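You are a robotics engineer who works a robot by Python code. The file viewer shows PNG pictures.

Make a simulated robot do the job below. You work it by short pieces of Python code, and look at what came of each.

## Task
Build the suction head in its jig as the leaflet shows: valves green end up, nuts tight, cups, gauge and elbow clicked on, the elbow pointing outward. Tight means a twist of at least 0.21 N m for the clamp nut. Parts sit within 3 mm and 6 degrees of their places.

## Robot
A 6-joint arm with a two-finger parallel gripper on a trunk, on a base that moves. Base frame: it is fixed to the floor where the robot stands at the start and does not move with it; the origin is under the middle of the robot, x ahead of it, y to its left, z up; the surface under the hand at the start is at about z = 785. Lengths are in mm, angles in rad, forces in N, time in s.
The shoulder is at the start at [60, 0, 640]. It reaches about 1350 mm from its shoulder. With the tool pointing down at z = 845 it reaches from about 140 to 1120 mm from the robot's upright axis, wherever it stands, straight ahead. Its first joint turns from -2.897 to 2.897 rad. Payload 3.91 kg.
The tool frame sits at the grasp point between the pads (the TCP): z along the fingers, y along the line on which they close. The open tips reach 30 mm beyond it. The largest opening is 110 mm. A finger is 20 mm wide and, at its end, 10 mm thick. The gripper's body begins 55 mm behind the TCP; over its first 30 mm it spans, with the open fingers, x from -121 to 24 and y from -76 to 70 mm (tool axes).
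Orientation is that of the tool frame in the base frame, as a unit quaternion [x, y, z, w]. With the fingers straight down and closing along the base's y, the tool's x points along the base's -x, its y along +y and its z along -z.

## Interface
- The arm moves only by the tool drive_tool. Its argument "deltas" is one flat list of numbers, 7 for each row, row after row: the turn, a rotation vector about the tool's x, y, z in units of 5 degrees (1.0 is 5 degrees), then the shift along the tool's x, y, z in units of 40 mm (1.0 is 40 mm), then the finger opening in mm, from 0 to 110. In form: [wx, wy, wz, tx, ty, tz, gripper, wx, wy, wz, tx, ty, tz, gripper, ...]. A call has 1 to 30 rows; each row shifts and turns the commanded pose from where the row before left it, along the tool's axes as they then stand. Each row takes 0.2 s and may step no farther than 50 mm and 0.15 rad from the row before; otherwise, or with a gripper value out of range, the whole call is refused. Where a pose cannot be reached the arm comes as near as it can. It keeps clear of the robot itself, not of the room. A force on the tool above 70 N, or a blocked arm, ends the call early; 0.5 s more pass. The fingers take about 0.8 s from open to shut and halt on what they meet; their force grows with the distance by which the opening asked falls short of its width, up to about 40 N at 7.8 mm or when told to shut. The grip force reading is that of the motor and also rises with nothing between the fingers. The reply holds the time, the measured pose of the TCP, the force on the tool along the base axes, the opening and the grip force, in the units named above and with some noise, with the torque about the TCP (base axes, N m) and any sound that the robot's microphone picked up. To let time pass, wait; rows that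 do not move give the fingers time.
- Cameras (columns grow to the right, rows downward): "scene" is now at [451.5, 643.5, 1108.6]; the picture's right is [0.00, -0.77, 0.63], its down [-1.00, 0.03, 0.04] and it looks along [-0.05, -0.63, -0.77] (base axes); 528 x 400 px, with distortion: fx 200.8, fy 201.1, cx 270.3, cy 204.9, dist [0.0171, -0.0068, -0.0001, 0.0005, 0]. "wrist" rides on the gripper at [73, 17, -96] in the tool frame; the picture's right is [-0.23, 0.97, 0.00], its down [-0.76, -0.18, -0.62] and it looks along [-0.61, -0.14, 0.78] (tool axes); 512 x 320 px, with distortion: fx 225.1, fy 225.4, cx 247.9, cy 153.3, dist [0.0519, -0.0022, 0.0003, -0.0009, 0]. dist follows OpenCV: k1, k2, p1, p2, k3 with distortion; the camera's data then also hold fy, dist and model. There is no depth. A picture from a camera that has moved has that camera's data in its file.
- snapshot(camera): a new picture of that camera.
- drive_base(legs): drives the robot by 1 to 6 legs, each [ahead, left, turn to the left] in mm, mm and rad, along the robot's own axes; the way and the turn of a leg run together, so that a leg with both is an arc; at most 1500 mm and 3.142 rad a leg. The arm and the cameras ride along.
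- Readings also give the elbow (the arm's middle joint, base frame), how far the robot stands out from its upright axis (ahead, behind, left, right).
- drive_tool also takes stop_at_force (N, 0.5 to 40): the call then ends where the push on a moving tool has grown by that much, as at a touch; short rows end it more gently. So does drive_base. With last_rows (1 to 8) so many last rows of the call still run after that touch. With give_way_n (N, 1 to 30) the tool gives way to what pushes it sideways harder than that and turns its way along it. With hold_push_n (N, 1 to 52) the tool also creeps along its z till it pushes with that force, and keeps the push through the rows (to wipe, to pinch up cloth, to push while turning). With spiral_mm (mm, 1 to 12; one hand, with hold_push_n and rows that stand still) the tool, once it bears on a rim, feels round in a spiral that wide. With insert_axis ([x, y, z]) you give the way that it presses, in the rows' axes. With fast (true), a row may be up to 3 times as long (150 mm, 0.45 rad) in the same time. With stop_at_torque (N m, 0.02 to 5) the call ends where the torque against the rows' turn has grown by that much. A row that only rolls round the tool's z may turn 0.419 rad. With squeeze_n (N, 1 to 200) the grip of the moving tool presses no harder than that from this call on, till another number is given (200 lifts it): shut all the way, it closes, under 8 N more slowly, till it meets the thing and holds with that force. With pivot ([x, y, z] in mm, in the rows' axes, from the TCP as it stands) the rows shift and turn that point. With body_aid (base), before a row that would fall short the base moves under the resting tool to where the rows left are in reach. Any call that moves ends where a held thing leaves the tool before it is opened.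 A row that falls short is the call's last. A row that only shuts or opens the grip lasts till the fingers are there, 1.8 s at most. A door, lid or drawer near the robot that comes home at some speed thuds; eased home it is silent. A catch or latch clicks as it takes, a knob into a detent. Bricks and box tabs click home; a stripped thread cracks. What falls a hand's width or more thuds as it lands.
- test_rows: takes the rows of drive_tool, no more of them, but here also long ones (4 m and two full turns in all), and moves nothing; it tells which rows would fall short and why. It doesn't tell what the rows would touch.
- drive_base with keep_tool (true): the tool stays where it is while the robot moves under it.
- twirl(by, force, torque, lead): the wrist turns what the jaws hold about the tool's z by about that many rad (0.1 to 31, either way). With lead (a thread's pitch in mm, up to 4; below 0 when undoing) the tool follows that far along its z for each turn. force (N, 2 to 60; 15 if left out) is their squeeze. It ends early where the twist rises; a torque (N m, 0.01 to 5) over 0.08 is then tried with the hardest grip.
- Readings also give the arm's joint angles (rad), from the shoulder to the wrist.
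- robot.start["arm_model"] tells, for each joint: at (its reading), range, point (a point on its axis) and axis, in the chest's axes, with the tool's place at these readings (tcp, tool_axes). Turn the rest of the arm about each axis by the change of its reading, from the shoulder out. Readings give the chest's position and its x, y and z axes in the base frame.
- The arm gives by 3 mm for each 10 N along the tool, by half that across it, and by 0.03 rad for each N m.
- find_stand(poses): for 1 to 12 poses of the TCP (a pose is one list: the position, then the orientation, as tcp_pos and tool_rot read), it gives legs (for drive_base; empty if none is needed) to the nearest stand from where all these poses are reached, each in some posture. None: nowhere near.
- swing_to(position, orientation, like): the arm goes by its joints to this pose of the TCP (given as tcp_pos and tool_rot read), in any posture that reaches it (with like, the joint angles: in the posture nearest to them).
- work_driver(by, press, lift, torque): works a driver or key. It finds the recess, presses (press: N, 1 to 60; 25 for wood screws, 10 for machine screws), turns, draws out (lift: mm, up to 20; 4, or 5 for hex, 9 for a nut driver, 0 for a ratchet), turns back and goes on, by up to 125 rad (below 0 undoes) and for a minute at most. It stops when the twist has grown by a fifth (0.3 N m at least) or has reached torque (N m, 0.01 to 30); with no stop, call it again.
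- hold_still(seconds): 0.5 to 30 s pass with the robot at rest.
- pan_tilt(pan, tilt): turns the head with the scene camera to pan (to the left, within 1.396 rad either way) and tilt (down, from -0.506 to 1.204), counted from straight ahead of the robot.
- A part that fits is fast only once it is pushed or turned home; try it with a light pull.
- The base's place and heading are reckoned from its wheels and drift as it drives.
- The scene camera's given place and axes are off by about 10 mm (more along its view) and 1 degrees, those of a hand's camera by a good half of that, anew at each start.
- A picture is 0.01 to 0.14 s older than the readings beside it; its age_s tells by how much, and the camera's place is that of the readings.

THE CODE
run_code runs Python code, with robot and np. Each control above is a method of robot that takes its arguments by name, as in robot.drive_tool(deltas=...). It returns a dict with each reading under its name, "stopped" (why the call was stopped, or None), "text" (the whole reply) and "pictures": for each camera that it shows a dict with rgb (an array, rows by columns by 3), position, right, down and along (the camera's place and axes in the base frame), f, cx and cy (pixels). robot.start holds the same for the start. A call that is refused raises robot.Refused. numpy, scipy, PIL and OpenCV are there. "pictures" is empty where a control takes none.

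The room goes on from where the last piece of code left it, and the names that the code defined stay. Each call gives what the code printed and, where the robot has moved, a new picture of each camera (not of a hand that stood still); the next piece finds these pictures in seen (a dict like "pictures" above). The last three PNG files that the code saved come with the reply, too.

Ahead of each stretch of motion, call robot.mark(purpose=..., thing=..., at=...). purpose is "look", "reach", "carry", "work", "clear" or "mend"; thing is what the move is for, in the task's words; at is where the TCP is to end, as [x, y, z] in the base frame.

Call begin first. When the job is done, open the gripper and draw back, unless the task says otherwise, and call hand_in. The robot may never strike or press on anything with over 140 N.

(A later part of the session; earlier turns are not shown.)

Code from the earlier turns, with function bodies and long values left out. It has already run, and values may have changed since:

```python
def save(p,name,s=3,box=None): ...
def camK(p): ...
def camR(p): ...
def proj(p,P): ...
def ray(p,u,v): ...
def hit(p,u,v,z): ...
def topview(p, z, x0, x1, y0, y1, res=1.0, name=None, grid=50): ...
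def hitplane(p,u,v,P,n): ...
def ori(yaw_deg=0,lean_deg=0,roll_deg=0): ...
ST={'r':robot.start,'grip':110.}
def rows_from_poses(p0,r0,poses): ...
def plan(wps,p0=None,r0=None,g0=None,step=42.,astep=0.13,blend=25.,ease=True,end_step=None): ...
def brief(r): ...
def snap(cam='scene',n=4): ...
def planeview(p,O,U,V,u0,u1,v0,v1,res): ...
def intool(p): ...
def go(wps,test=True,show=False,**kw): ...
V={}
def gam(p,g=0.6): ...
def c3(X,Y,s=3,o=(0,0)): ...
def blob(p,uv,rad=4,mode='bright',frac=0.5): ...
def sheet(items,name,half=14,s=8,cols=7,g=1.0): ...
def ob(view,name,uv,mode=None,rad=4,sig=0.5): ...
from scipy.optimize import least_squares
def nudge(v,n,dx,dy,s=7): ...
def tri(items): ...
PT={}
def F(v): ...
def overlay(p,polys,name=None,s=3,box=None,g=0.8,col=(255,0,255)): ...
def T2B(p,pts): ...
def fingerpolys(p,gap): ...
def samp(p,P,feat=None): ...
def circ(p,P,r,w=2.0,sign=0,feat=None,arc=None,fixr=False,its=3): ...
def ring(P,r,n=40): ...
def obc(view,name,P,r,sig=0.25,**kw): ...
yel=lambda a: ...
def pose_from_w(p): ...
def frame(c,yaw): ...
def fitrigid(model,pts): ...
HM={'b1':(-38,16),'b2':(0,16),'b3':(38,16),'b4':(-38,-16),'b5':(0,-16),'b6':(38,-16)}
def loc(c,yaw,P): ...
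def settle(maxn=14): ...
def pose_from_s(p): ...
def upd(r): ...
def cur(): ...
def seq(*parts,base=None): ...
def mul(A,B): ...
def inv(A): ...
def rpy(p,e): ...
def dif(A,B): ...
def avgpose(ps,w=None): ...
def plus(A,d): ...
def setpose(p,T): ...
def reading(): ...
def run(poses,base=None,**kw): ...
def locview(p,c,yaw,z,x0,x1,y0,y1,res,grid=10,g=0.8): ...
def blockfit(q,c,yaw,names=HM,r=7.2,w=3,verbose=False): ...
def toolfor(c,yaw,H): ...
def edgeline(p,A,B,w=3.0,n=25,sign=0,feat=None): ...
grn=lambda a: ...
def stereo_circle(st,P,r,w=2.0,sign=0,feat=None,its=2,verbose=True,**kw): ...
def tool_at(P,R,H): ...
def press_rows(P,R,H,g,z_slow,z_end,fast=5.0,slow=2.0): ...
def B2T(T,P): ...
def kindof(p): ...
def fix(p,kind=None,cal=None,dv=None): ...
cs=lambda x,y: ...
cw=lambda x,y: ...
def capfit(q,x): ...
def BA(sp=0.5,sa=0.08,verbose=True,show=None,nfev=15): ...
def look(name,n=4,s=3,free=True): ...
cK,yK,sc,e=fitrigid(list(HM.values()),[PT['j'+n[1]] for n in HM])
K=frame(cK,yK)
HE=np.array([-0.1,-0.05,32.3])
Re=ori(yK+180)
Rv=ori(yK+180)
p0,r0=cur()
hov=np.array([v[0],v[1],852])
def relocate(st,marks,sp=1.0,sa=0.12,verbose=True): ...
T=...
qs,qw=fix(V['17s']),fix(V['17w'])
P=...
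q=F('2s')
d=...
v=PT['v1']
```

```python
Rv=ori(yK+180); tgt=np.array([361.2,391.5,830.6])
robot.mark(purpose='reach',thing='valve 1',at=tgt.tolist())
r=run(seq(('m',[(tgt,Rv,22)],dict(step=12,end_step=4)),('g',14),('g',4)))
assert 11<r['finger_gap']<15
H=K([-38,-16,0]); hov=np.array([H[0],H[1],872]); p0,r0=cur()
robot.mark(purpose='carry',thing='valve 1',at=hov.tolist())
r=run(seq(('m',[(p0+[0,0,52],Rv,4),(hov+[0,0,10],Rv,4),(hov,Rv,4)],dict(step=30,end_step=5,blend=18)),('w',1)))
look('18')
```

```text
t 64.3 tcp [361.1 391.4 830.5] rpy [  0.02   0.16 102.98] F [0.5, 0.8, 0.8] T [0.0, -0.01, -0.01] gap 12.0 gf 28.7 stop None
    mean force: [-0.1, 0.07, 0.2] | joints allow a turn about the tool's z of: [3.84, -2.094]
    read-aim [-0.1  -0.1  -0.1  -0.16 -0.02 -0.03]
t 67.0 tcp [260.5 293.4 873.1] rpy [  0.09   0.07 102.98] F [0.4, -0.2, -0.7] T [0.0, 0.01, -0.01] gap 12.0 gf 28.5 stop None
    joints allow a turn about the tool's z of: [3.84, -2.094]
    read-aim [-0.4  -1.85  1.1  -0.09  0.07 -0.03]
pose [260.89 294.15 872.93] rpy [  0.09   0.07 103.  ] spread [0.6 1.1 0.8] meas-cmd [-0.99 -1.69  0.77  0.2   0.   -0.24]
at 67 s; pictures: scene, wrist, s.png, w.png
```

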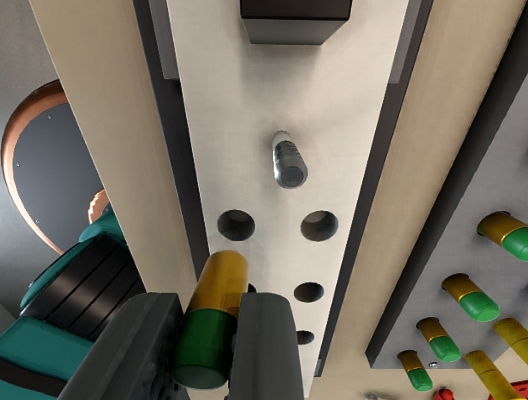

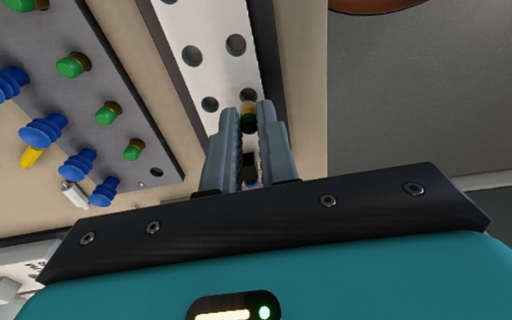

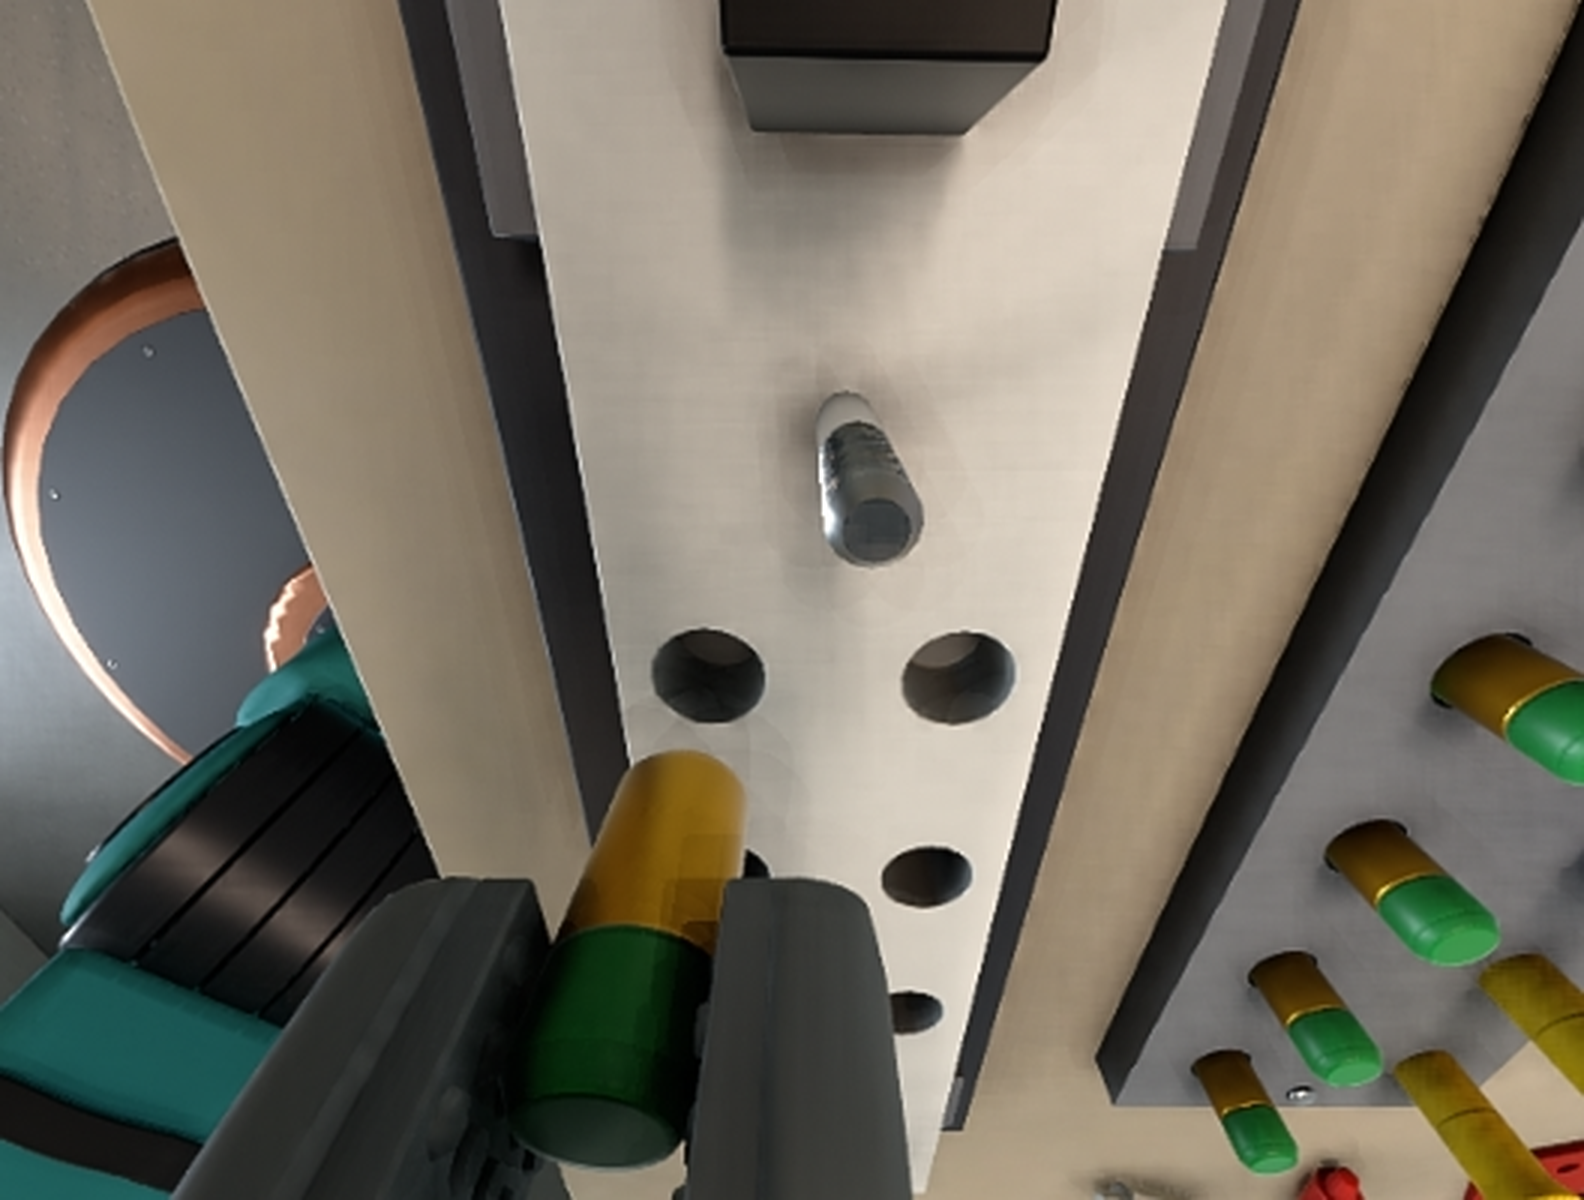

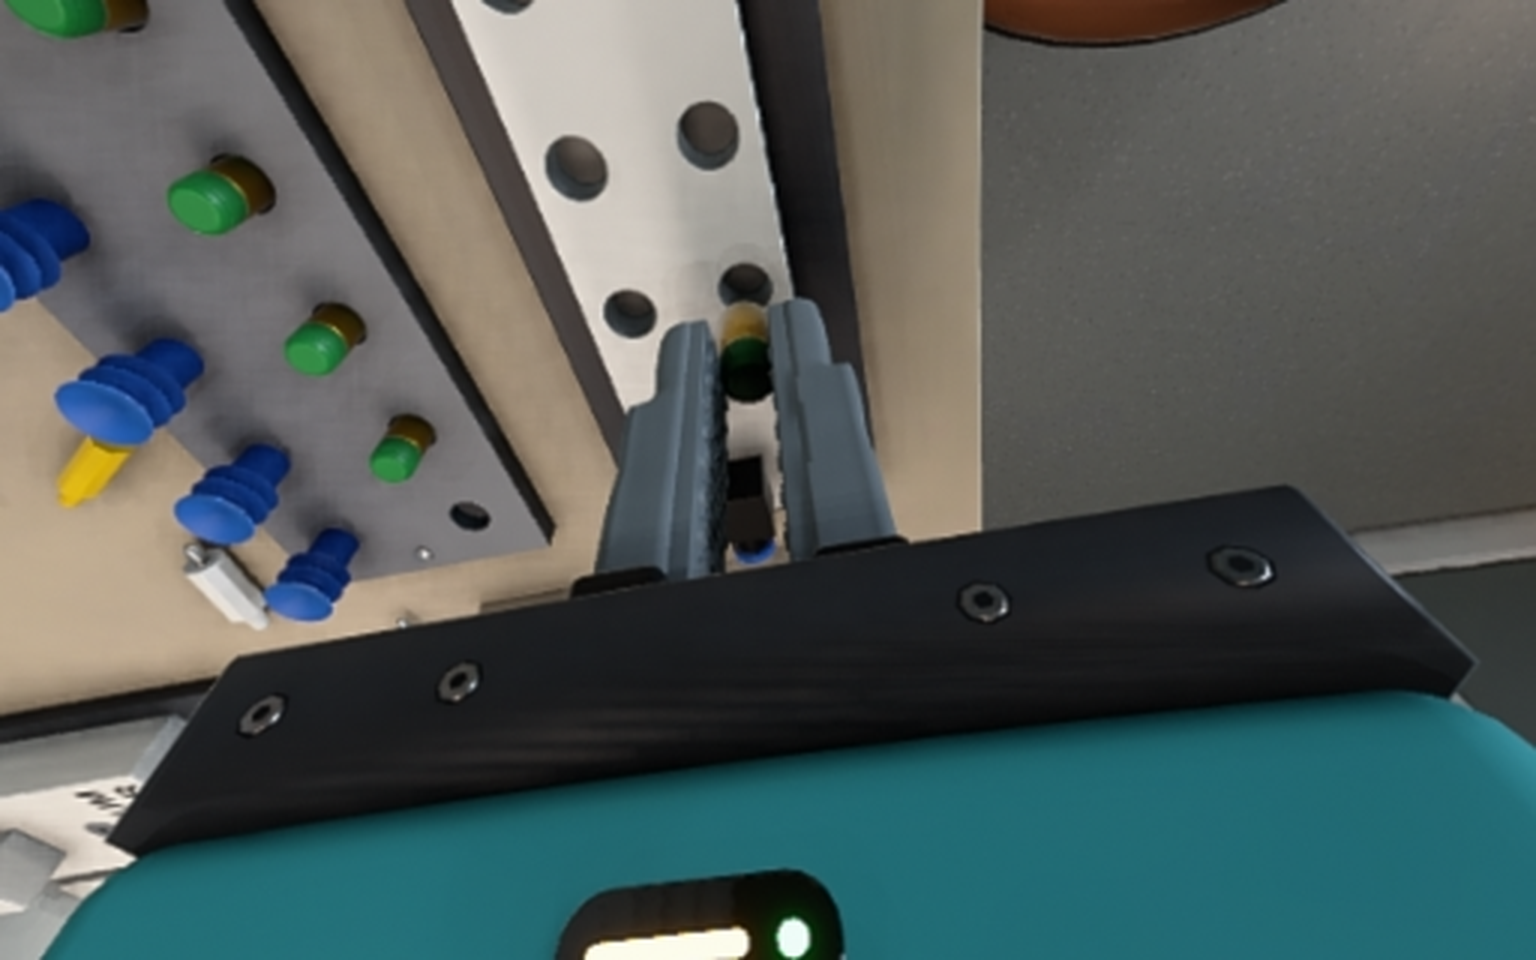

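```python
def holemarks(st,names,verbose=True):
    marks=[]
    for c,ns in names.items():
        q=fix(V[st+c])
        for n in ns:
            P=K([*HM['b'+n],0]); cc=circ(q,P,7.2,w=2.5,sign=1)
            if cc is None or abs(cc[1]-7.2)>0.35 or cc[2]>0.2: print('skip',c,n,None if cc is None else cc[1:]); continue
            if verbose: print(c,n,loc(cK,yK,cc[0]).round(2),round(cc[1],2),round(cc[2],2))
            marks.append((c,P,proj(q,cc[0])[0],0.2))
    return marks
T=relocate('18',holemarks('18',{'s':'142','w':'1425'}))
qs,qw=fix(V['18s']),fix(V['18w'])
def TP_(T,p): return T[0]+T[1].apply(np.array(p,float))
brass=lambda a:a[...,0]-a[...,2]
for z in (42,44,46,48):
    a=circ(qs,TP_(T,[0,0,z]),6.3,w=2,arc=(20,170),sign=-1,feat=brass); print(z,'s bottom',B2T(T,a[0]).round(2),round(a[1],2),round(a[2],2))
for z in (17,18,19):
    print(z,'top',B2T(T,hit(qs,*c3(598,1133),T[0][2]-z)).round(2),B2T(T,hit(qw,*c3(749,382),T[0][2]-z)).round(2))
def cyl(T,x,y,zs,r): return [T2B({'tcp':T},ring([x,y,z],r)) for z in zs]
pl=cyl(T,0,0,[20,27,45],6.4)+cyl(T,0,0,[18],4.8)
overlay(qs,pl,'a.png',7,(150,230,280,400),g=0.6); overlay(qw,pl,'b.png',16,(225,80,275,145),g=0.5);
```

```text
s 1 [-39.07  15.48   0.  ] 7.21 0.04
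s 4 [-38.77 -16.59   0.  ] 7.25 0.03
s 2 [-1.36 15.48  0.  ] 7.13 0.06
w 1 [-38.81  15.66   0.  ] 7.14 0.04
w 4 [-38.75 -16.45   0.  ] 7.13 0.08
w 2 [-0.77 15.67  0.  ] 7.2 0.03
w 5 [ -0.73 -16.34   0.  ] 7.18 0.06
relocated by [ 0.5  -0.59  0.14 -0.07 -0.13 -0.15] res [0.1 0.4 0.2 0.2 0.  0.2 0.1]
42 s bottom [-2.1  -0.49 41.99] 5.96 0.07
44 s bottom [-0.08  0.05 44.  ] 6.23 0.08
46 s bottom [ 1.85  0.56 46.01] 6.43 0.08
48 s bottom [-4.57 -0.04 47.99] 2.95 0.25
17 top [ 1.46  0.56 17.  ] [-1.78  0.22 16.99]
18 top [ 4.07  1.26 18.01] [-2.4   0.1  17.99]
19 top [ 6.67  1.95 19.02] [-3.03 -0.01 18.99]
at 67 s; pictures: a.png, b.png
```

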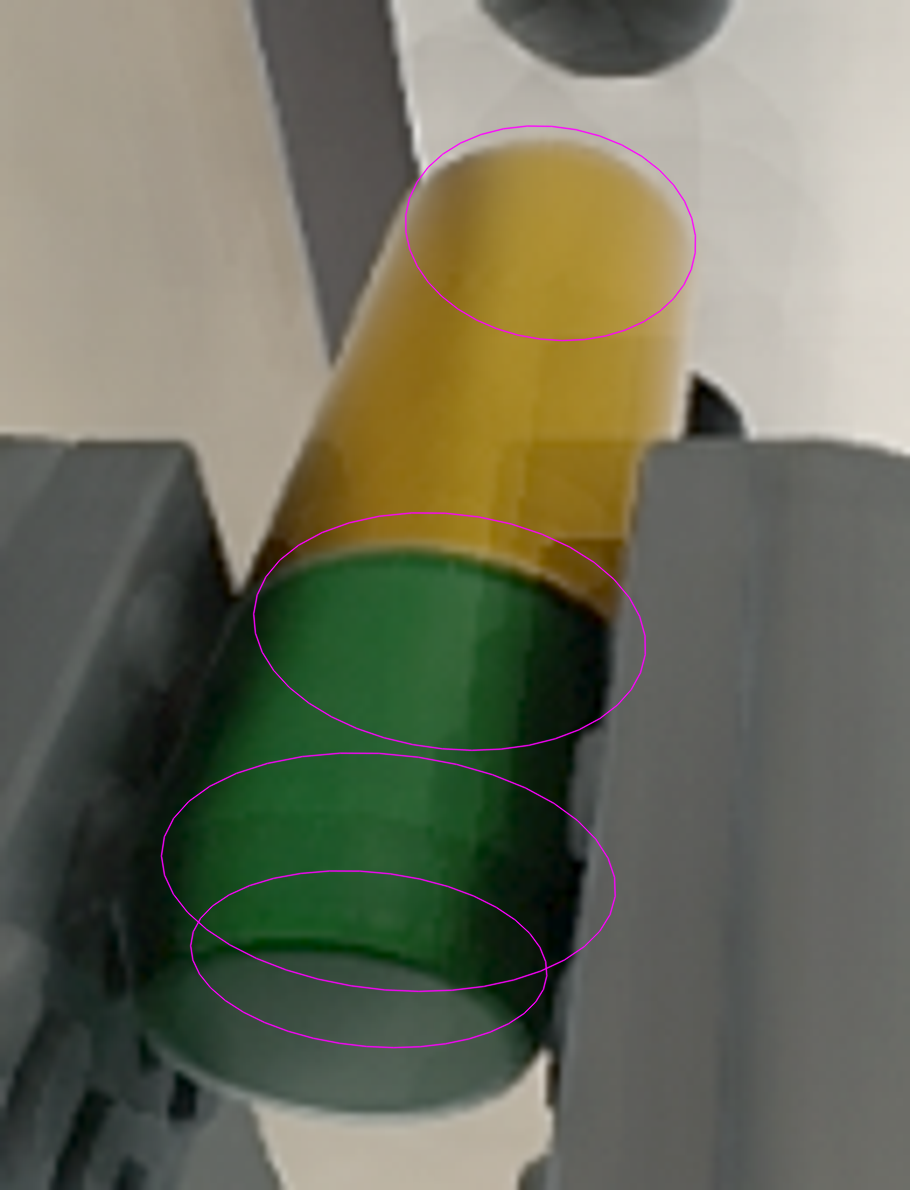

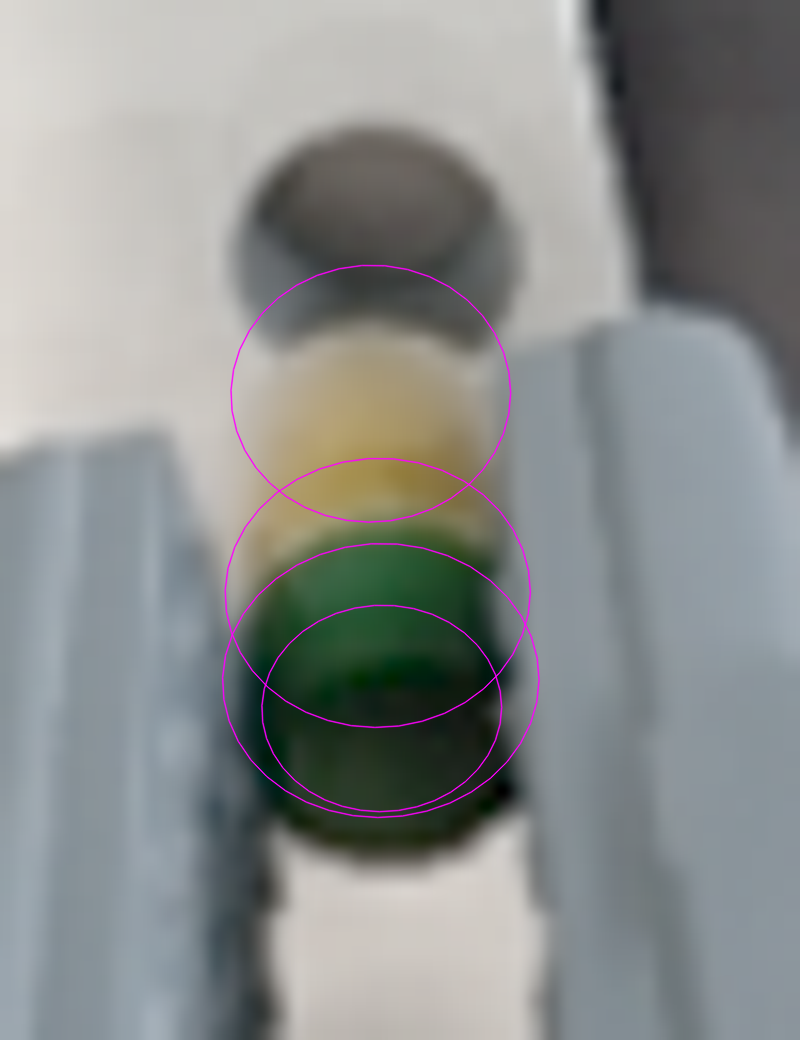

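```python
HV=np.array([-1.25,-0.15,44.0]); H=K([-38,-16,0])
A=tool_at([H[0],H[1],815],Rv,HV); B=tool_at([H[0],H[1],791.5],Rv,HV)
robot.mark(purpose='carry',thing='valve 1',at=B.tolist())
r=run(seq(('m',[(A,Rv,4)],dict(step=5,ease=False)),('m',[(B+[0,0,6],Rv,4)],dict(step=5,ease=False)),('m',[(B,Rv,4)],dict(step=2,ease=False))),stop_at_force=4)
look('19',s=0,free=False); T=V['19w']['tcp']; print('valve bottom',loc(cK,yK,TP_(T,HV)))
save(gam(V['19s'],0.6),'s.png',4,(60,180,420,400))
```

```text
t 69.5 tcp [260.2 294.3 840.2] rpy [  0.09   0.07 102.98] F [-0.3, 0.8, -0.2] T [0.02, 0.01, 0.0] gap 12.0 gf 28.7 stop stopped in row 10: the force on the tool changed by as much as was asked; the commanded pose now lies on the row's line, as far along as the tool got
    joints allow a turn about the tool's z of: [3.84, -2.094] | stopped in row 10: the force on the tool changed by as much as was asked; the commanded pose now lies on the row's line, as far along as the tool got
    read-aim [-0.83  0.3   4.7  -0.09  0.07 -0.03]
pose [259.79 294.64 839.99] rpy [  0.08   0.16 103.02] spread [1.3 0.7 0.4]
valve bottom [-38.77839512 -17.13222961 -13.98653911]
at 69 s; pictures: scene, wrist, s.png
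```

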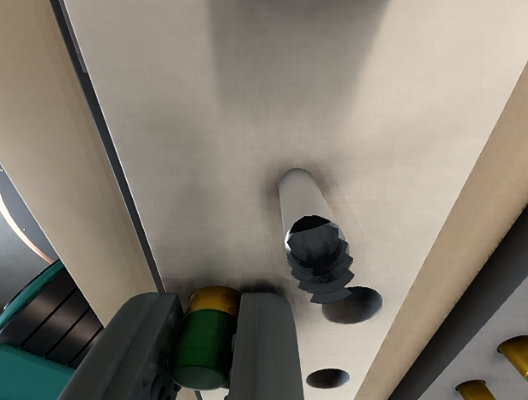

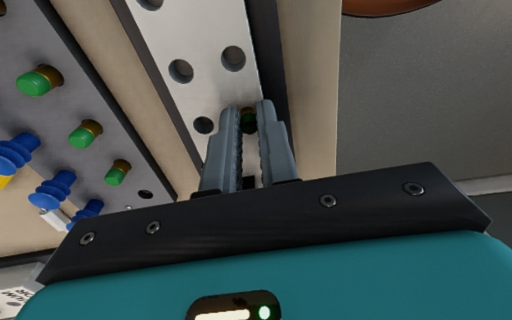

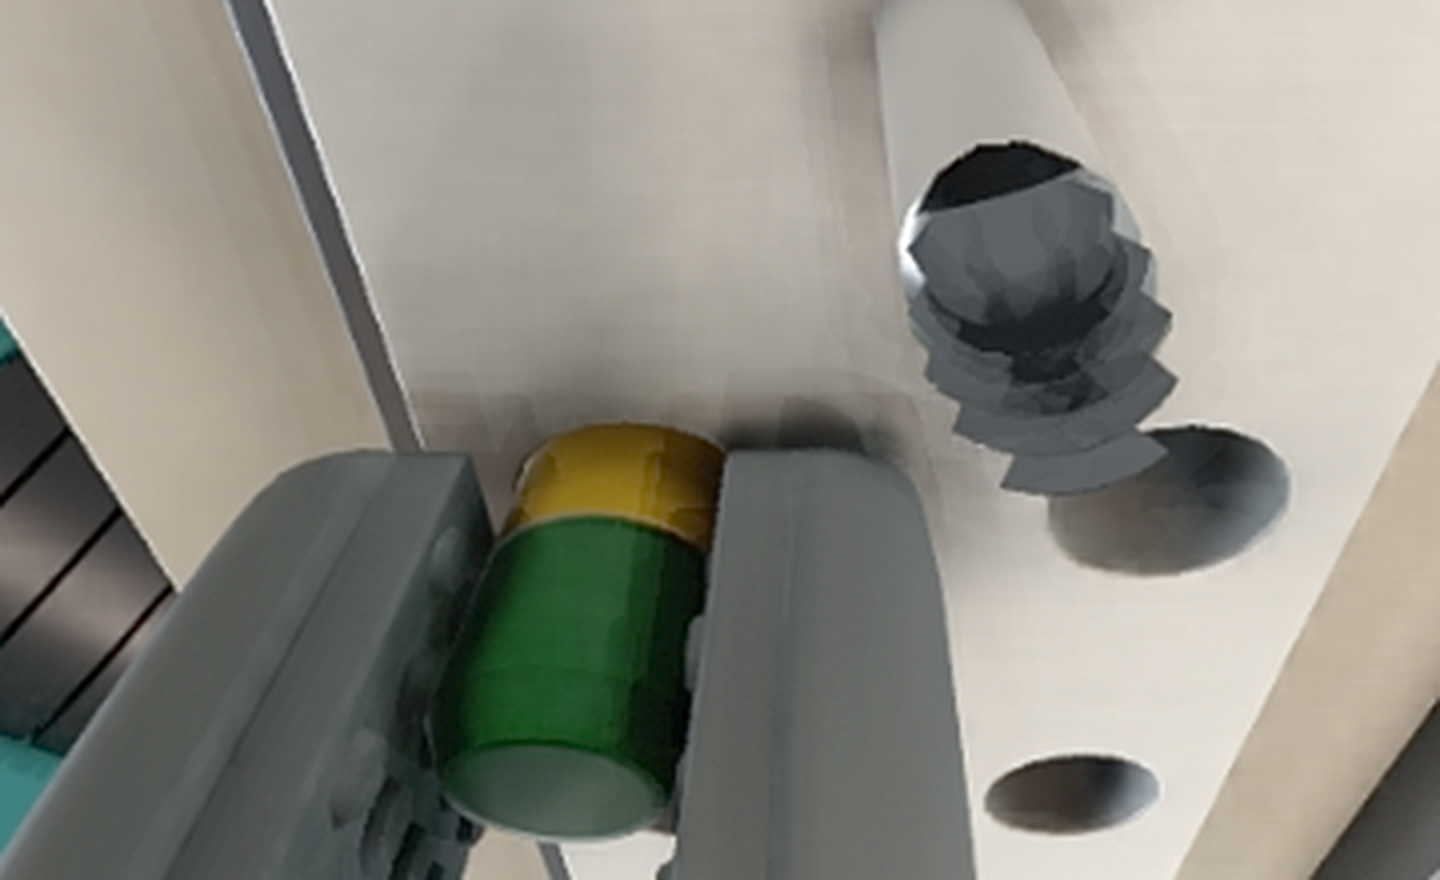

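```python
T=relocate('19',holemarks('19',{'s':'2','w':'125'})); print('valve bottom',loc(cK,yK,TP_(T,HV)),'tips above body',T[0][2]-27.1-cK[2])
p0,r0=cur(); v=PT['v2']+[-0.5,-0.6,0]; hov=np.array([v[0],v[1],850])
robot.mark(purpose='clear',thing='valve 1',at=(p0+[0,0,30]).tolist())
r=run(seq(('g',20)))
robot.mark(purpose='reach',thing='valve 2',at=hov.tolist())
r=run(seq(('m',[(p0+[0,0,36],Rv,20),(hov+[0,0,22],Rv,24),(hov,Rv,24)],dict(step=30,end_step=6,blend=14)),('w',1)))
look('20')
```

```text
s 2 [-2.01 15.23  0.  ] 7.03 0.11
w 1 [-38.51  15.2    0.  ] 7.16 0.05
w 2 [-0.55 15.22  0.  ] 7.19 0.05
w 5 [ -0.46 -16.74   0.  ] 7.15 0.03
relocated by [ 0.72 -0.5   0.49 -0.02  0.01 -0.07] res [0.3 0.1 0.1 0.3]
valve bottom [-38.1119984  -16.5463209  -13.49867594] tips above body 3.405278717174042
t 70.0 tcp [260.2 294.2 840.4] rpy [  0.18   0.14 102.98] F [-0.1, 0.9, -0.9] T [-0.02, 0.01, 0.03] gap 19.9 gf 0.0 stop None
    mean force: [0.11, -0.01, -0.33] | joints allow a turn about the tool's z of: [3.84, -2.094]
    read-aim [-0.31  0.06 -0.07  0.02  0.09  0.03]
t 72.3 tcp [371.4 356.  850. ] rpy [  0.3   -0.2  103.07] F [0.2, 0.3, 0.5] T [0.03, 0.02, -0.01] gap 24.0 gf 0.0 stop None
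    joints allow a turn about the tool's z of: [3.84, -1.92]
    read-aim [1.11 2.99 0.   0.12 0.34 0.06]
pose [370.94 355.36 849.88] rpy [  0.27  -0.22 103.02] spread [1.1 1.2 1.2]
at 72 s; pictures: scene, wrist, s.png, w.png
```

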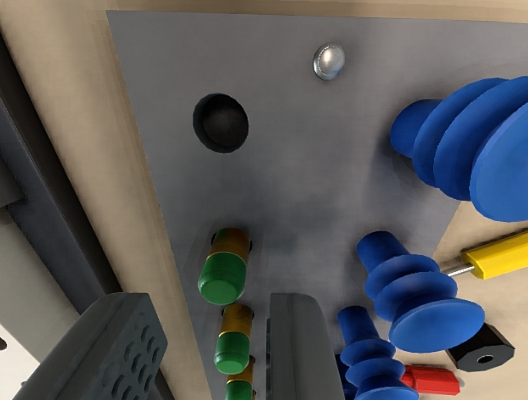

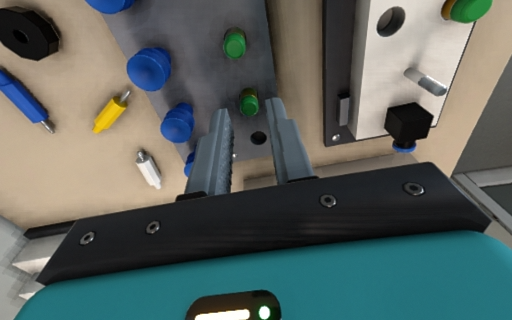

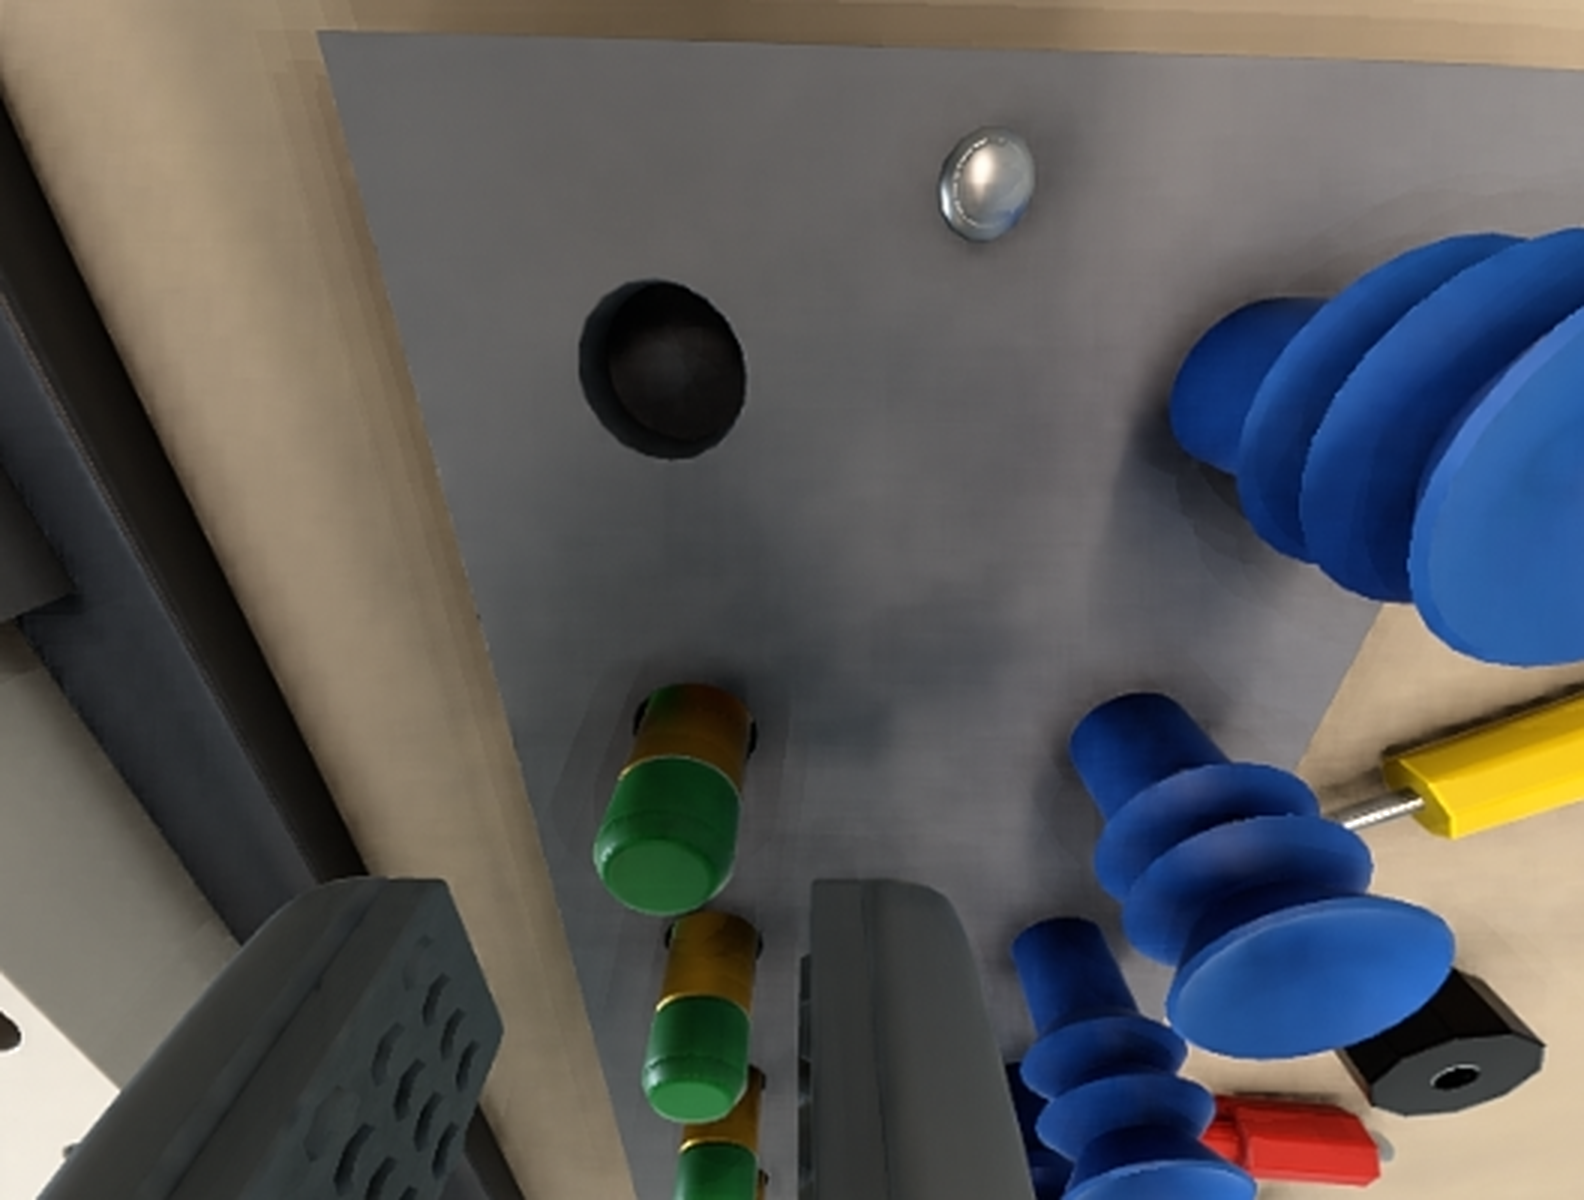

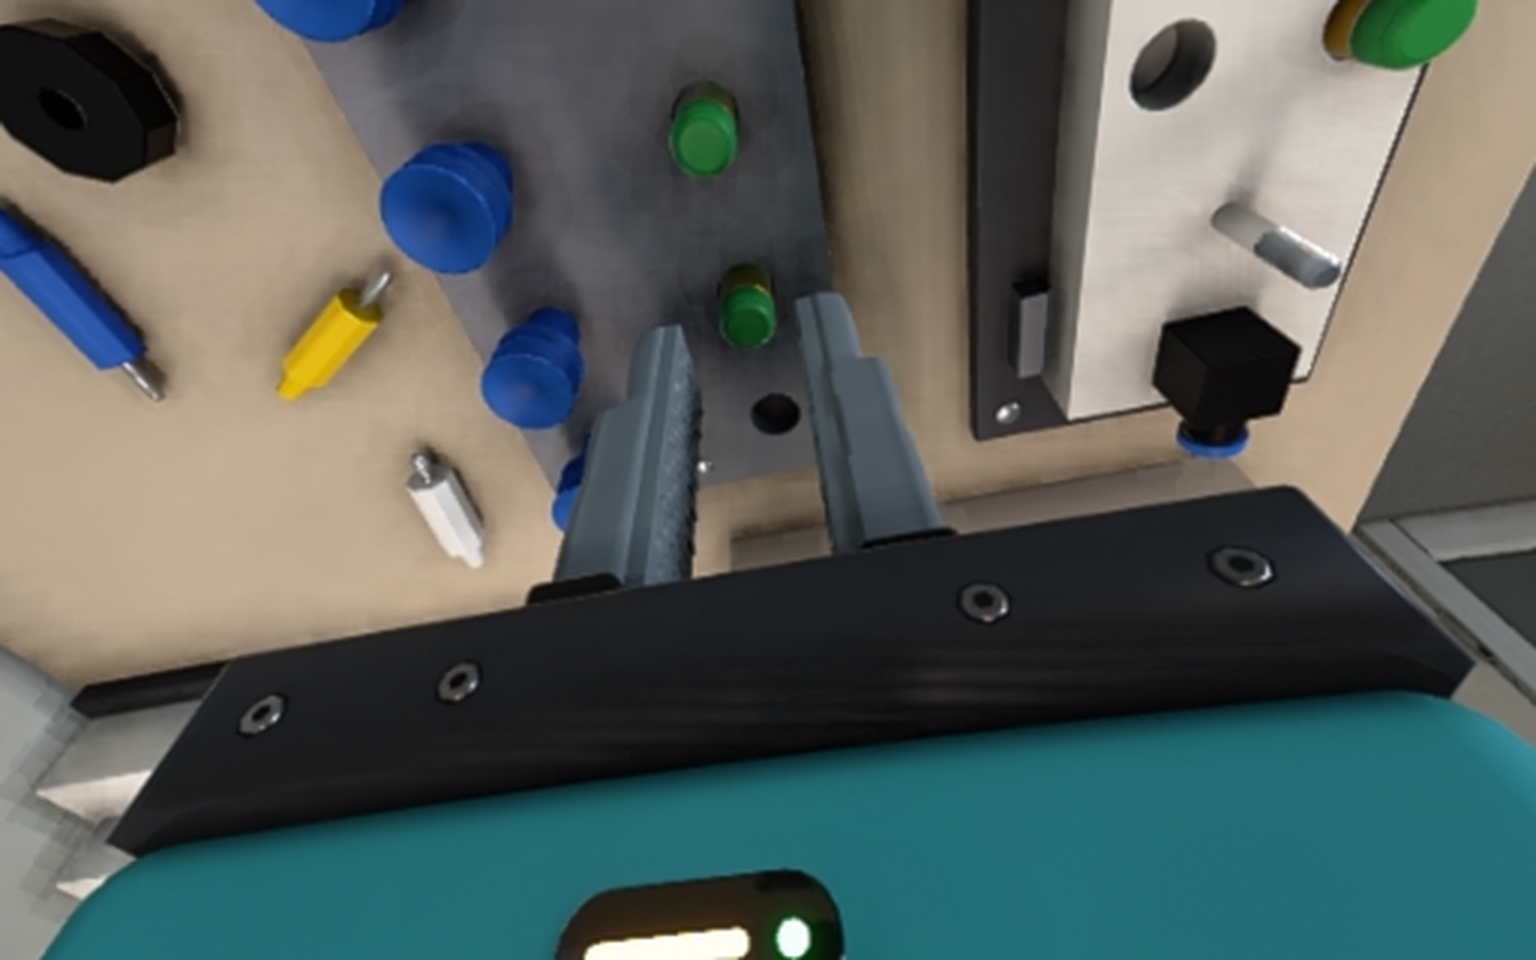

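```python
def away(q,P,half=75):
    d=np.array(P)-q['position']; a=np.degrees(np.arctan2(d[1],d[0])); return (a-half,a+half)
def toward(q,P,half=75):
    a=away(q,P,half); return (a[0]+180,a[1]+180)
def rim_stereo(st,P,r,feat,w=3.0,half=80,verbose=True,cams='sw'):
    qs=[fix(V[st+c]) for c in cams]; P=np.array(P,float)
    for i in range(3):
        cs_=[circ(q,P,r,w=w,sign=-1,feat=feat,arc=away(q,P,half),fixr=True) for q in qs]
        P=tri([(q,proj(q,c[0])[0]) for q,c in zip(qs,cs_)]) if len(qs)>1 else cs_[0][0]; w=max(1.0,w*0.5)
    if verbose: print('rim',P.round(2),'res',[round(c[2],2) for c in cs_],'miss',(cs_[0][0]-cs_[-1][0]).round(2))
    return P
grn=lambda a:(a[...,1]-np.maximum(a[...,0],a[...,2]))/(a.sum(2)+40)
print(rim_stereo('17',PT['v1']-[0,0,0.5],5.5,grn))
Pv=rim_stereo('20',PT['v2']-[0,0,0.5],5.5,grn)
qs,qw=fix(V['20s']),fix(V['20w'])
print('picked',tri([(qs,c3(659,874)),(qw,c3(748,323))]))
print('j1',loc(cK,yK,circ(qw,K([-38,16,0]),7.2,w=3,sign=1)[0]))
for h in (10,11,12,13,14): print(h,loc(cK,yK,hit(qw,*c3(1434,21),cK[2]+h)).round(1))
print('pocket',circ(qs,[361.3,391.6,793.8],6.6,w=3,sign=1))
overlay(qs,[ring(Pv,5.5)],'a.png',8,(185,220,275,320),g=0.6);
```

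```text
rim [361.38 392.05 812.5 ] res [0.06, 0.08] miss [-0.04 -0.03  0.  ]
[361.37568947 392.04548104 812.4985793 ]
rim [370.14 353.77 813.41] res [0.07, 0.12] miss [-0.18  0.02  0.  ]
picked [370.0431755  353.42848518 813.40093436]
j1 [-39.45223275  15.43779716   0.        ]
10 [-40.5 -19.6  10. ]
11 [-40.2 -18.8  11. ]
12 [-39.9 -18.   12. ]
13 [-39.5 -17.2  13. ]
14 [-39.2 -16.3  14. ]
pocket (array([360.88828364, 393.21828393, 793.8       ]), np.float64(7.399080141553297), 0.02771932199576499)
at 72 s; pictures: a.png
```

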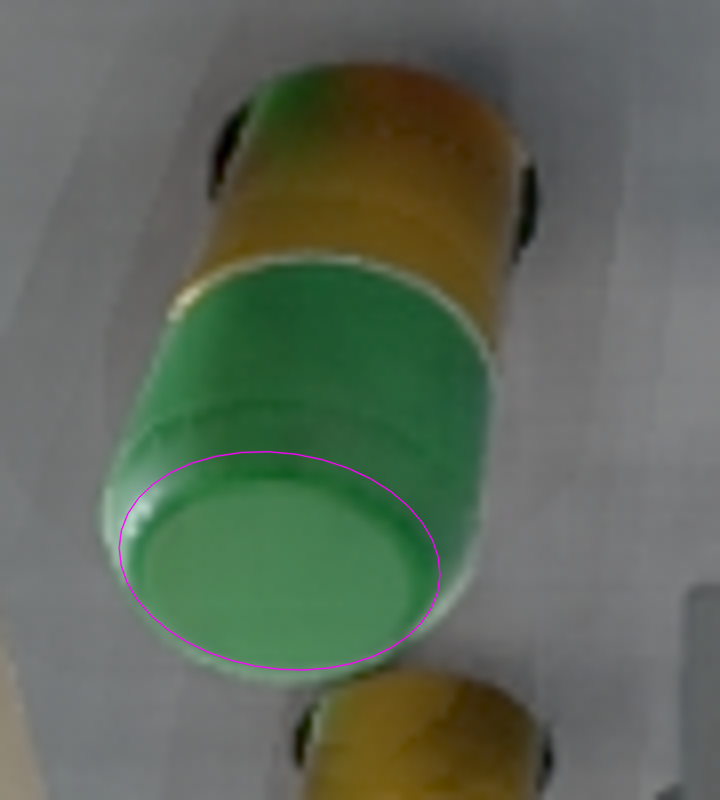

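```python
def valve_in_hand(st,verbose=True):
    qs,qw=fix(V[st+'s']),fix(V[st+'w']); T=qs['tcp']; P=TP_(T,[-0.6,0,26]); w=3.0
    for i in range(3):
        a=circ(qs,P,6.0,w=w,sign=-1,feat=grn,arc=toward(qs,P,55),fixr=True); b=circ(qw,P,6.0,w=min(w,2.5),sign=-1,feat=grn,arc=toward(qw,P,50),fixr=True)
        P=tri([(qs,proj(qs,a[0])[0]),(qw,proj(qw,b[0])[0])]); w=max(1.0,w*0.5)
    p=B2T(T,P); Pb=TP_(T,p+[0,0,17.3]); c=circ(qs,Pb,6.0,w=2,sign=-1,feat=brass,arc=toward(qs,Pb,70),fixr=True); pb=B2T(T,c[0])
    if verbose: print('in hand: band',p.round(2),'bottom',pb.round(2),'res',round(a[2],2),round(b[2],2),round(c[2],2))
    return np.array([(p[0]+pb[0])/2,np.clip(pb[1],-0.3,0.3),p[2]+18.3])
print(valve_in_hand('18'))
def pick_valve(i,Pv,hole,st):
    tgt=np.array([Pv[0]+0.1,Pv[1]-0.35,Pv[2]+18.5])
    robot.mark(purpose='reach',thing='valve %d'%i,at=tgt.tolist())
    r=run(seq(('m',[(tgt,Rv,20)],dict(step=12,end_step=4)),('g',4)))
    assert 11<r['finger_gap']<13.5
    H=K([*HM['b'+hole],0]); hov=np.array([H[0],H[1],873]); p0,r0=cur()
    robot.mark(purpose='carry',thing='valve %d'%i,at=hov.tolist())
    r=run(seq(('m',[(p0+[0,0,52],Rv,4),(hov+[0,0,9],Rv,4),(hov,Rv,4)],dict(step=30,end_step=5,blend=18)),('w',1)))
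    look(st,s=0)
pick_valve(2,Pv,'1','21')
T=relocate('21',holemarks('21',{'s':'125','w':'125'})); HV=valve_in_hand('21'); print(HV,loc(cK,yK,TP_(T,HV)))
save(V['21s'],'s.png',3)
```

```text
in hand: band [-1.77  0.14 24.75] bottom [-1.97 -0.48 42.05] res 0.03 0.04 0.07
[-1.86962121 -0.3        43.04926744]
t 73.9 tcp [370.3 354.  832.4] rpy [ -0.12   0.34 102.91] F [0.2, -0.2, 0.1] T [0.03, 0.02, -0.01] gap 11.5 gf 31.9 stop None
    joints allow a turn about the tool's z of: [3.84, -1.92]
    read-aim [ 0.06  0.58  0.49 -0.3  -0.2  -0.1 ]
t 76.3 tcp [292.8 301.  871. ] rpy [ -0.11  -0.23 103.56] F [0.4, -0.2, 1.0] T [0.01, 0.02, 0.03] gap 11.5 gf 32.4 stop None
    joints allow a turn about the tool's z of: [3.84, -2.094]
    read-aim [ 0.73 -1.46 -2.    0.25 -0.05  0.54]
pose [292.35 300.83 872.01] rpy [ -0.07  -0.13 103.36] spread [0.9 1.7 1.1] meas-cmd [-0.5  -2.48 -0.91  0.37 -0.18  0.27]
s 1 [-39.13  15.86   0.  ] 7.3 0.05
skip s 2 (np.float64(7.583040024871952), 0.2453844177575455)
s 5 [ -0.69 -16.45   0.  ] 7.23 0.07
w 1 [-39.48  15.95   0.  ] 7.28 0.17
w 2 [-1.23 16.09  0.  ] 7.18 0.05
w 5 [ -1.23 -15.99   0.  ] 7.15 0.05
relocated by [ 0.32 -1.25 -0.32  0.05 -0.05 -0.04] res [0.2 0.3 0.1 0.2 0.2]
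in hand: band [-0.82 -0.09 26.04] bottom [-0.92  0.14 43.34] res 0.03 0.07 0.14
[-0.87341641  0.14190302 44.33935684] [-36.05853174  15.87996121  17.38751177]
at 76 s; pictures: scene, wrist, s.png
```

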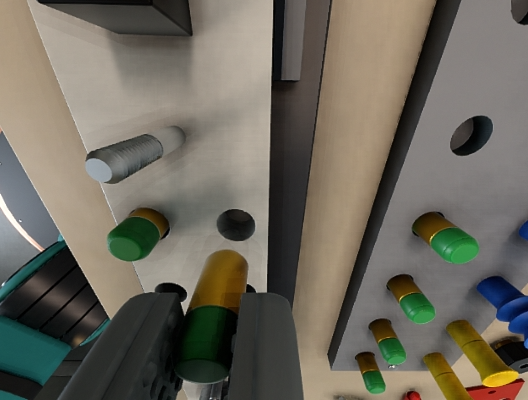

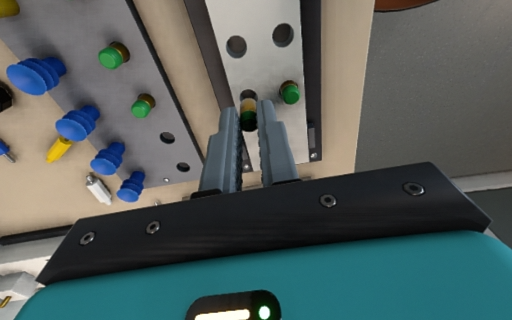

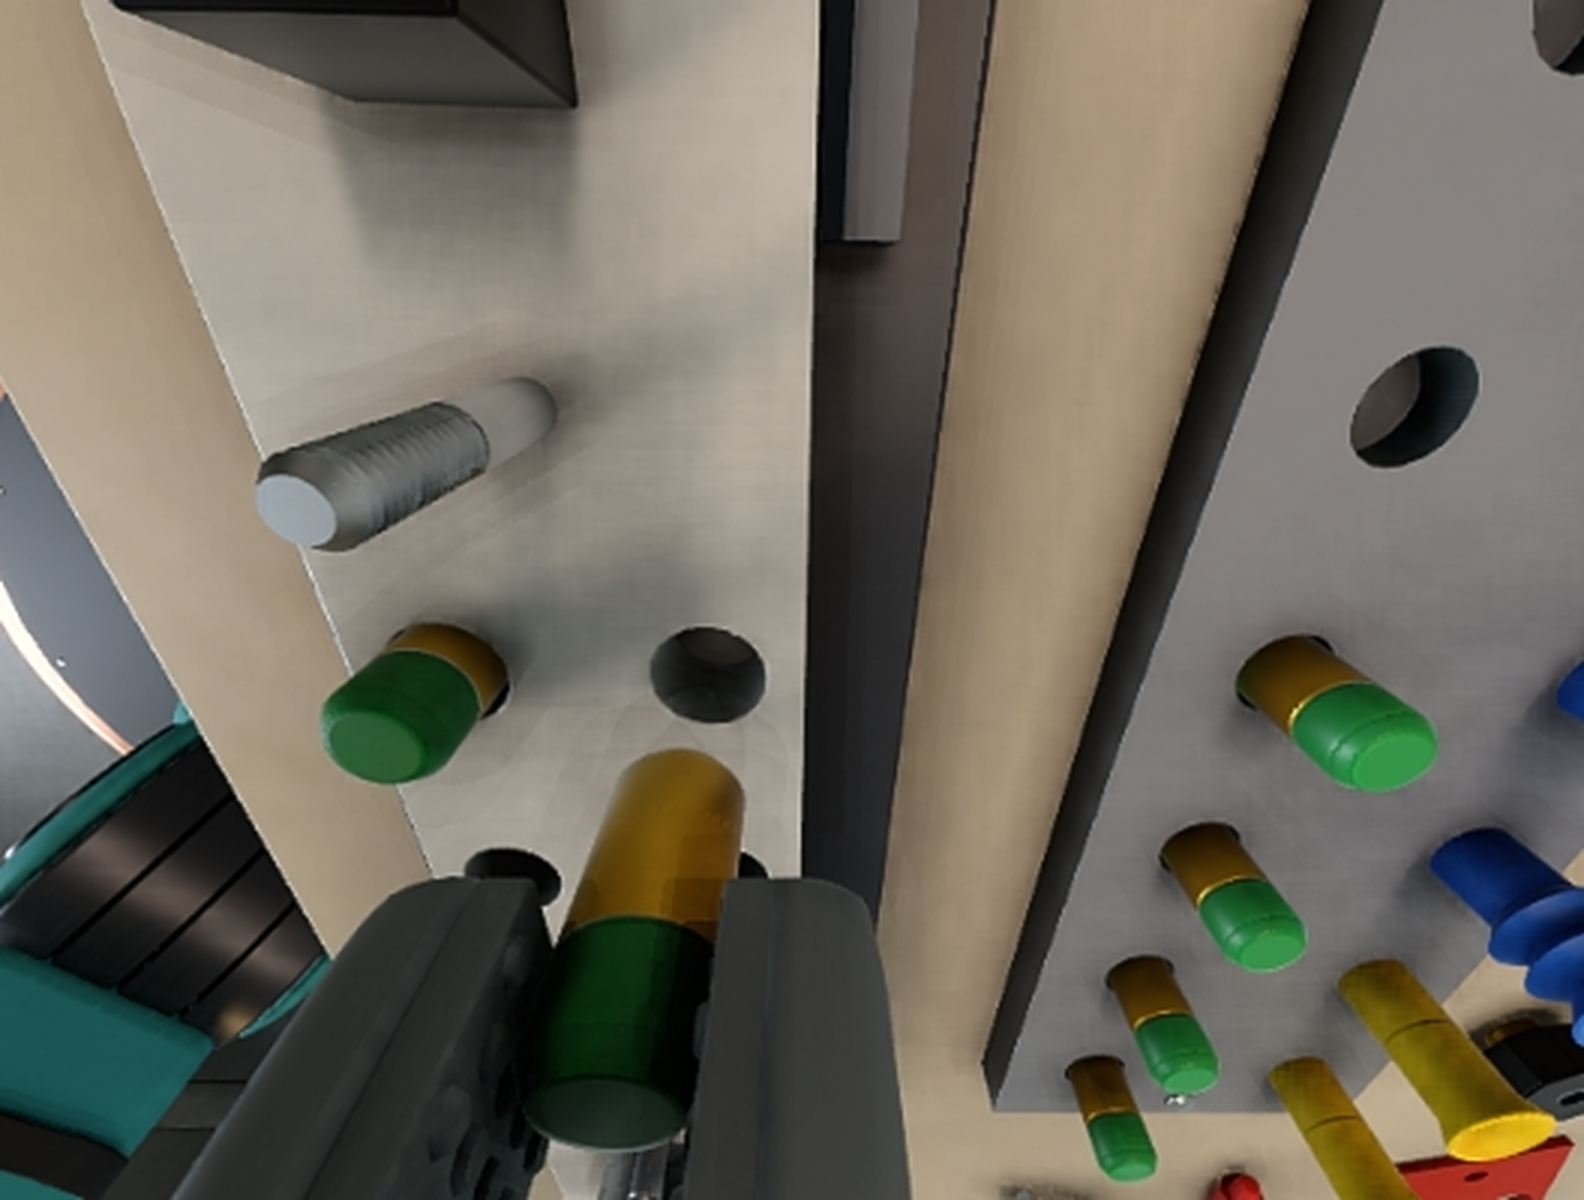

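```python
def insert_valve(i,hole,HV):
    H=K([*HM['b'+hole],0]); A=tool_at([H[0],H[1],816],Rv,HV); B=tool_at([H[0],H[1],cK[2]-12.9],Rv,HV)
    robot.mark(purpose='carry',thing='valve %d'%i,at=B.tolist())
    r=run(seq(('m',[(A,Rv,4)],dict(step=5,ease=False)),('m',[(B+[0,0,4],Rv,4)],dict(step=5,ease=False)),('m',[(B,Rv,4)],dict(step=2,ease=False))),stop_at_force=5)
    assert abs(r['tcp_pos'][2]-B[2])<2.5
    return r
def next_valve(i,st):
    p0,r0=cur(); v=PT['v%d'%i]+[-0.5,-0.8,0]; hov=np.array([v[0],v[1],850])
    robot.mark(purpose='clear',thing='valve %d'%(i-1),at=(p0+[0,0,30]).tolist())
    run(seq(('g',19)))
    robot.mark(purpose='reach',thing='valve %d'%i,at=hov.tolist())
    run(seq(('m',[(p0+[0,0,38],Rv,19),(hov+[0,0,24],Rv,24),(hov,Rv,24)],dict(step=30,end_step=6,blend=14)),('w',1)))
    look(st,s=0); Pv=rim_stereo(st,PT['v%d'%i]+[0,0,0.5],5.5,grn)
    assert np.linalg.norm(Pv-PT['v%d'%i])<4
    return Pv
insert_valve(2,'1',HV)
Pv=next_valve(3,'22')
pick_valve(3,Pv,'5','23')
T=relocate('23',holemarks('23',{'s':'523','w':'2536'})); HV=valve_in_hand('23'); print(HV,loc(cK,yK,TP_(T,HV)))
```

```text
t 78.3 tcp [291.8 303.3 842.9] rpy [ -0.18  -0.14 102.98] F [0.3, 0.6, 0.7] T [0.0, -0.02, -0.02] gap 11.5 gf 32.6 stop None
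    joints allow a turn about the tool's z of: [3.84, -2.094]
    read-aim [-0.61  1.66  1.49  0.18 -0.14 -0.03]
t 78.8 tcp [290.8 304.  841.9] rpy [  0.04   0.32 102.98] F [-0.7, 0.6, 0.2] T [-0.02, 0.0, 0.0] gap 18.5 gf 0.0 stop None
    mean force: [0.22, -0.26, -0.18] | joints allow a turn about the tool's z of: [3.84, -2.094]
    read-aim [-1.13  0.72 -0.58 -0.34 -0.05  0.05]
t 80.9 tcp [379.3 313.9 850. ] rpy [ -0.02  -0.16 103.07] F [-0.3, 0.9, -0.1] T [0.0, -0.02, 0.0] gap 23.8 gf 0.1 stop None
    joints allow a turn about the tool's z of: [4.014, -1.92]
    read-aim [0.08 0.1  0.   0.16 0.02 0.06]
pose [379.42 313.8  849.61] rpy [  0.01  -0.13 103.01] spread [0.5 0.2 1.2] meas-cmd [-0.83 -0.99 -0.21  0.4  -0.09  0.  ]
rim [379.2  314.13 812.6 ] res [0.05, 0.11] miss [-0.06 -0.01  0.  ]
t 82.5 tcp [379.5 313.9 830.1] rpy [ -0.09  -0.07 103.07] F [0.1, 0.6, -0.5] T [0.0, 0.01, 0.0] gap 11.9 gf 29.8 stop None
    joints allow a turn about the tool's z of: [4.014, -1.92]
    read-aim [ 0.2   0.12 -1.    0.09 -0.07  0.06]
t 84.9 tcp [269.2 258.1 873.3] rpy [ -0.09  -0.07 103.07] F [-0.2, 0.0, -0.1] T [0.01, -0.02, -0.01] gap 11.9 gf 29.2 stop None
    joints allow a turn about the tool's z of: [3.84, -2.094]
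    read-aim [-0.25 -0.13  0.3   0.09 -0.07  0.06]
pose [269.23 257.54 873.36] rpy [ -0.05  -0.03 103.01] spread [0.3 2.1 0.6] meas-cmd [-1.01 -2.48 -0.84  0.47 -0.18  0.  ]
s 5 [ -1.06 -16.53   0.  ] 7.28 0.05
s 2 [-1.46 15.57  0.  ] 7.21 0.04
s 3 [36.33 15.61  0.  ] 7.14 0.06
w 2 [-1.16 15.73  0.  ] 7.1 0.06
w 5 [ -1.09 -16.27   0.  ] 7.14 0.07
w 3 [36.84 15.81  0.  ] 7.17 0.04
w 6 [ 36.93 -16.21   0.  ] 7.18 0.04
relocated by [ 0.47 -0.95  0.12 -0.06 -0.13 -0.19] res [0.5 0.2 0.2 0.2 0.2 0.2 0.1]
in hand: band [-1.3   0.07 25.81] bottom [-1.5   0.19 43.11] res 0.03 0.07 0.1
[-1.3992603   0.19488198 44.11252213] [  0.30208527 -16.19203618  19.40473029]
at 85 s; pictures: scene, wrist
```

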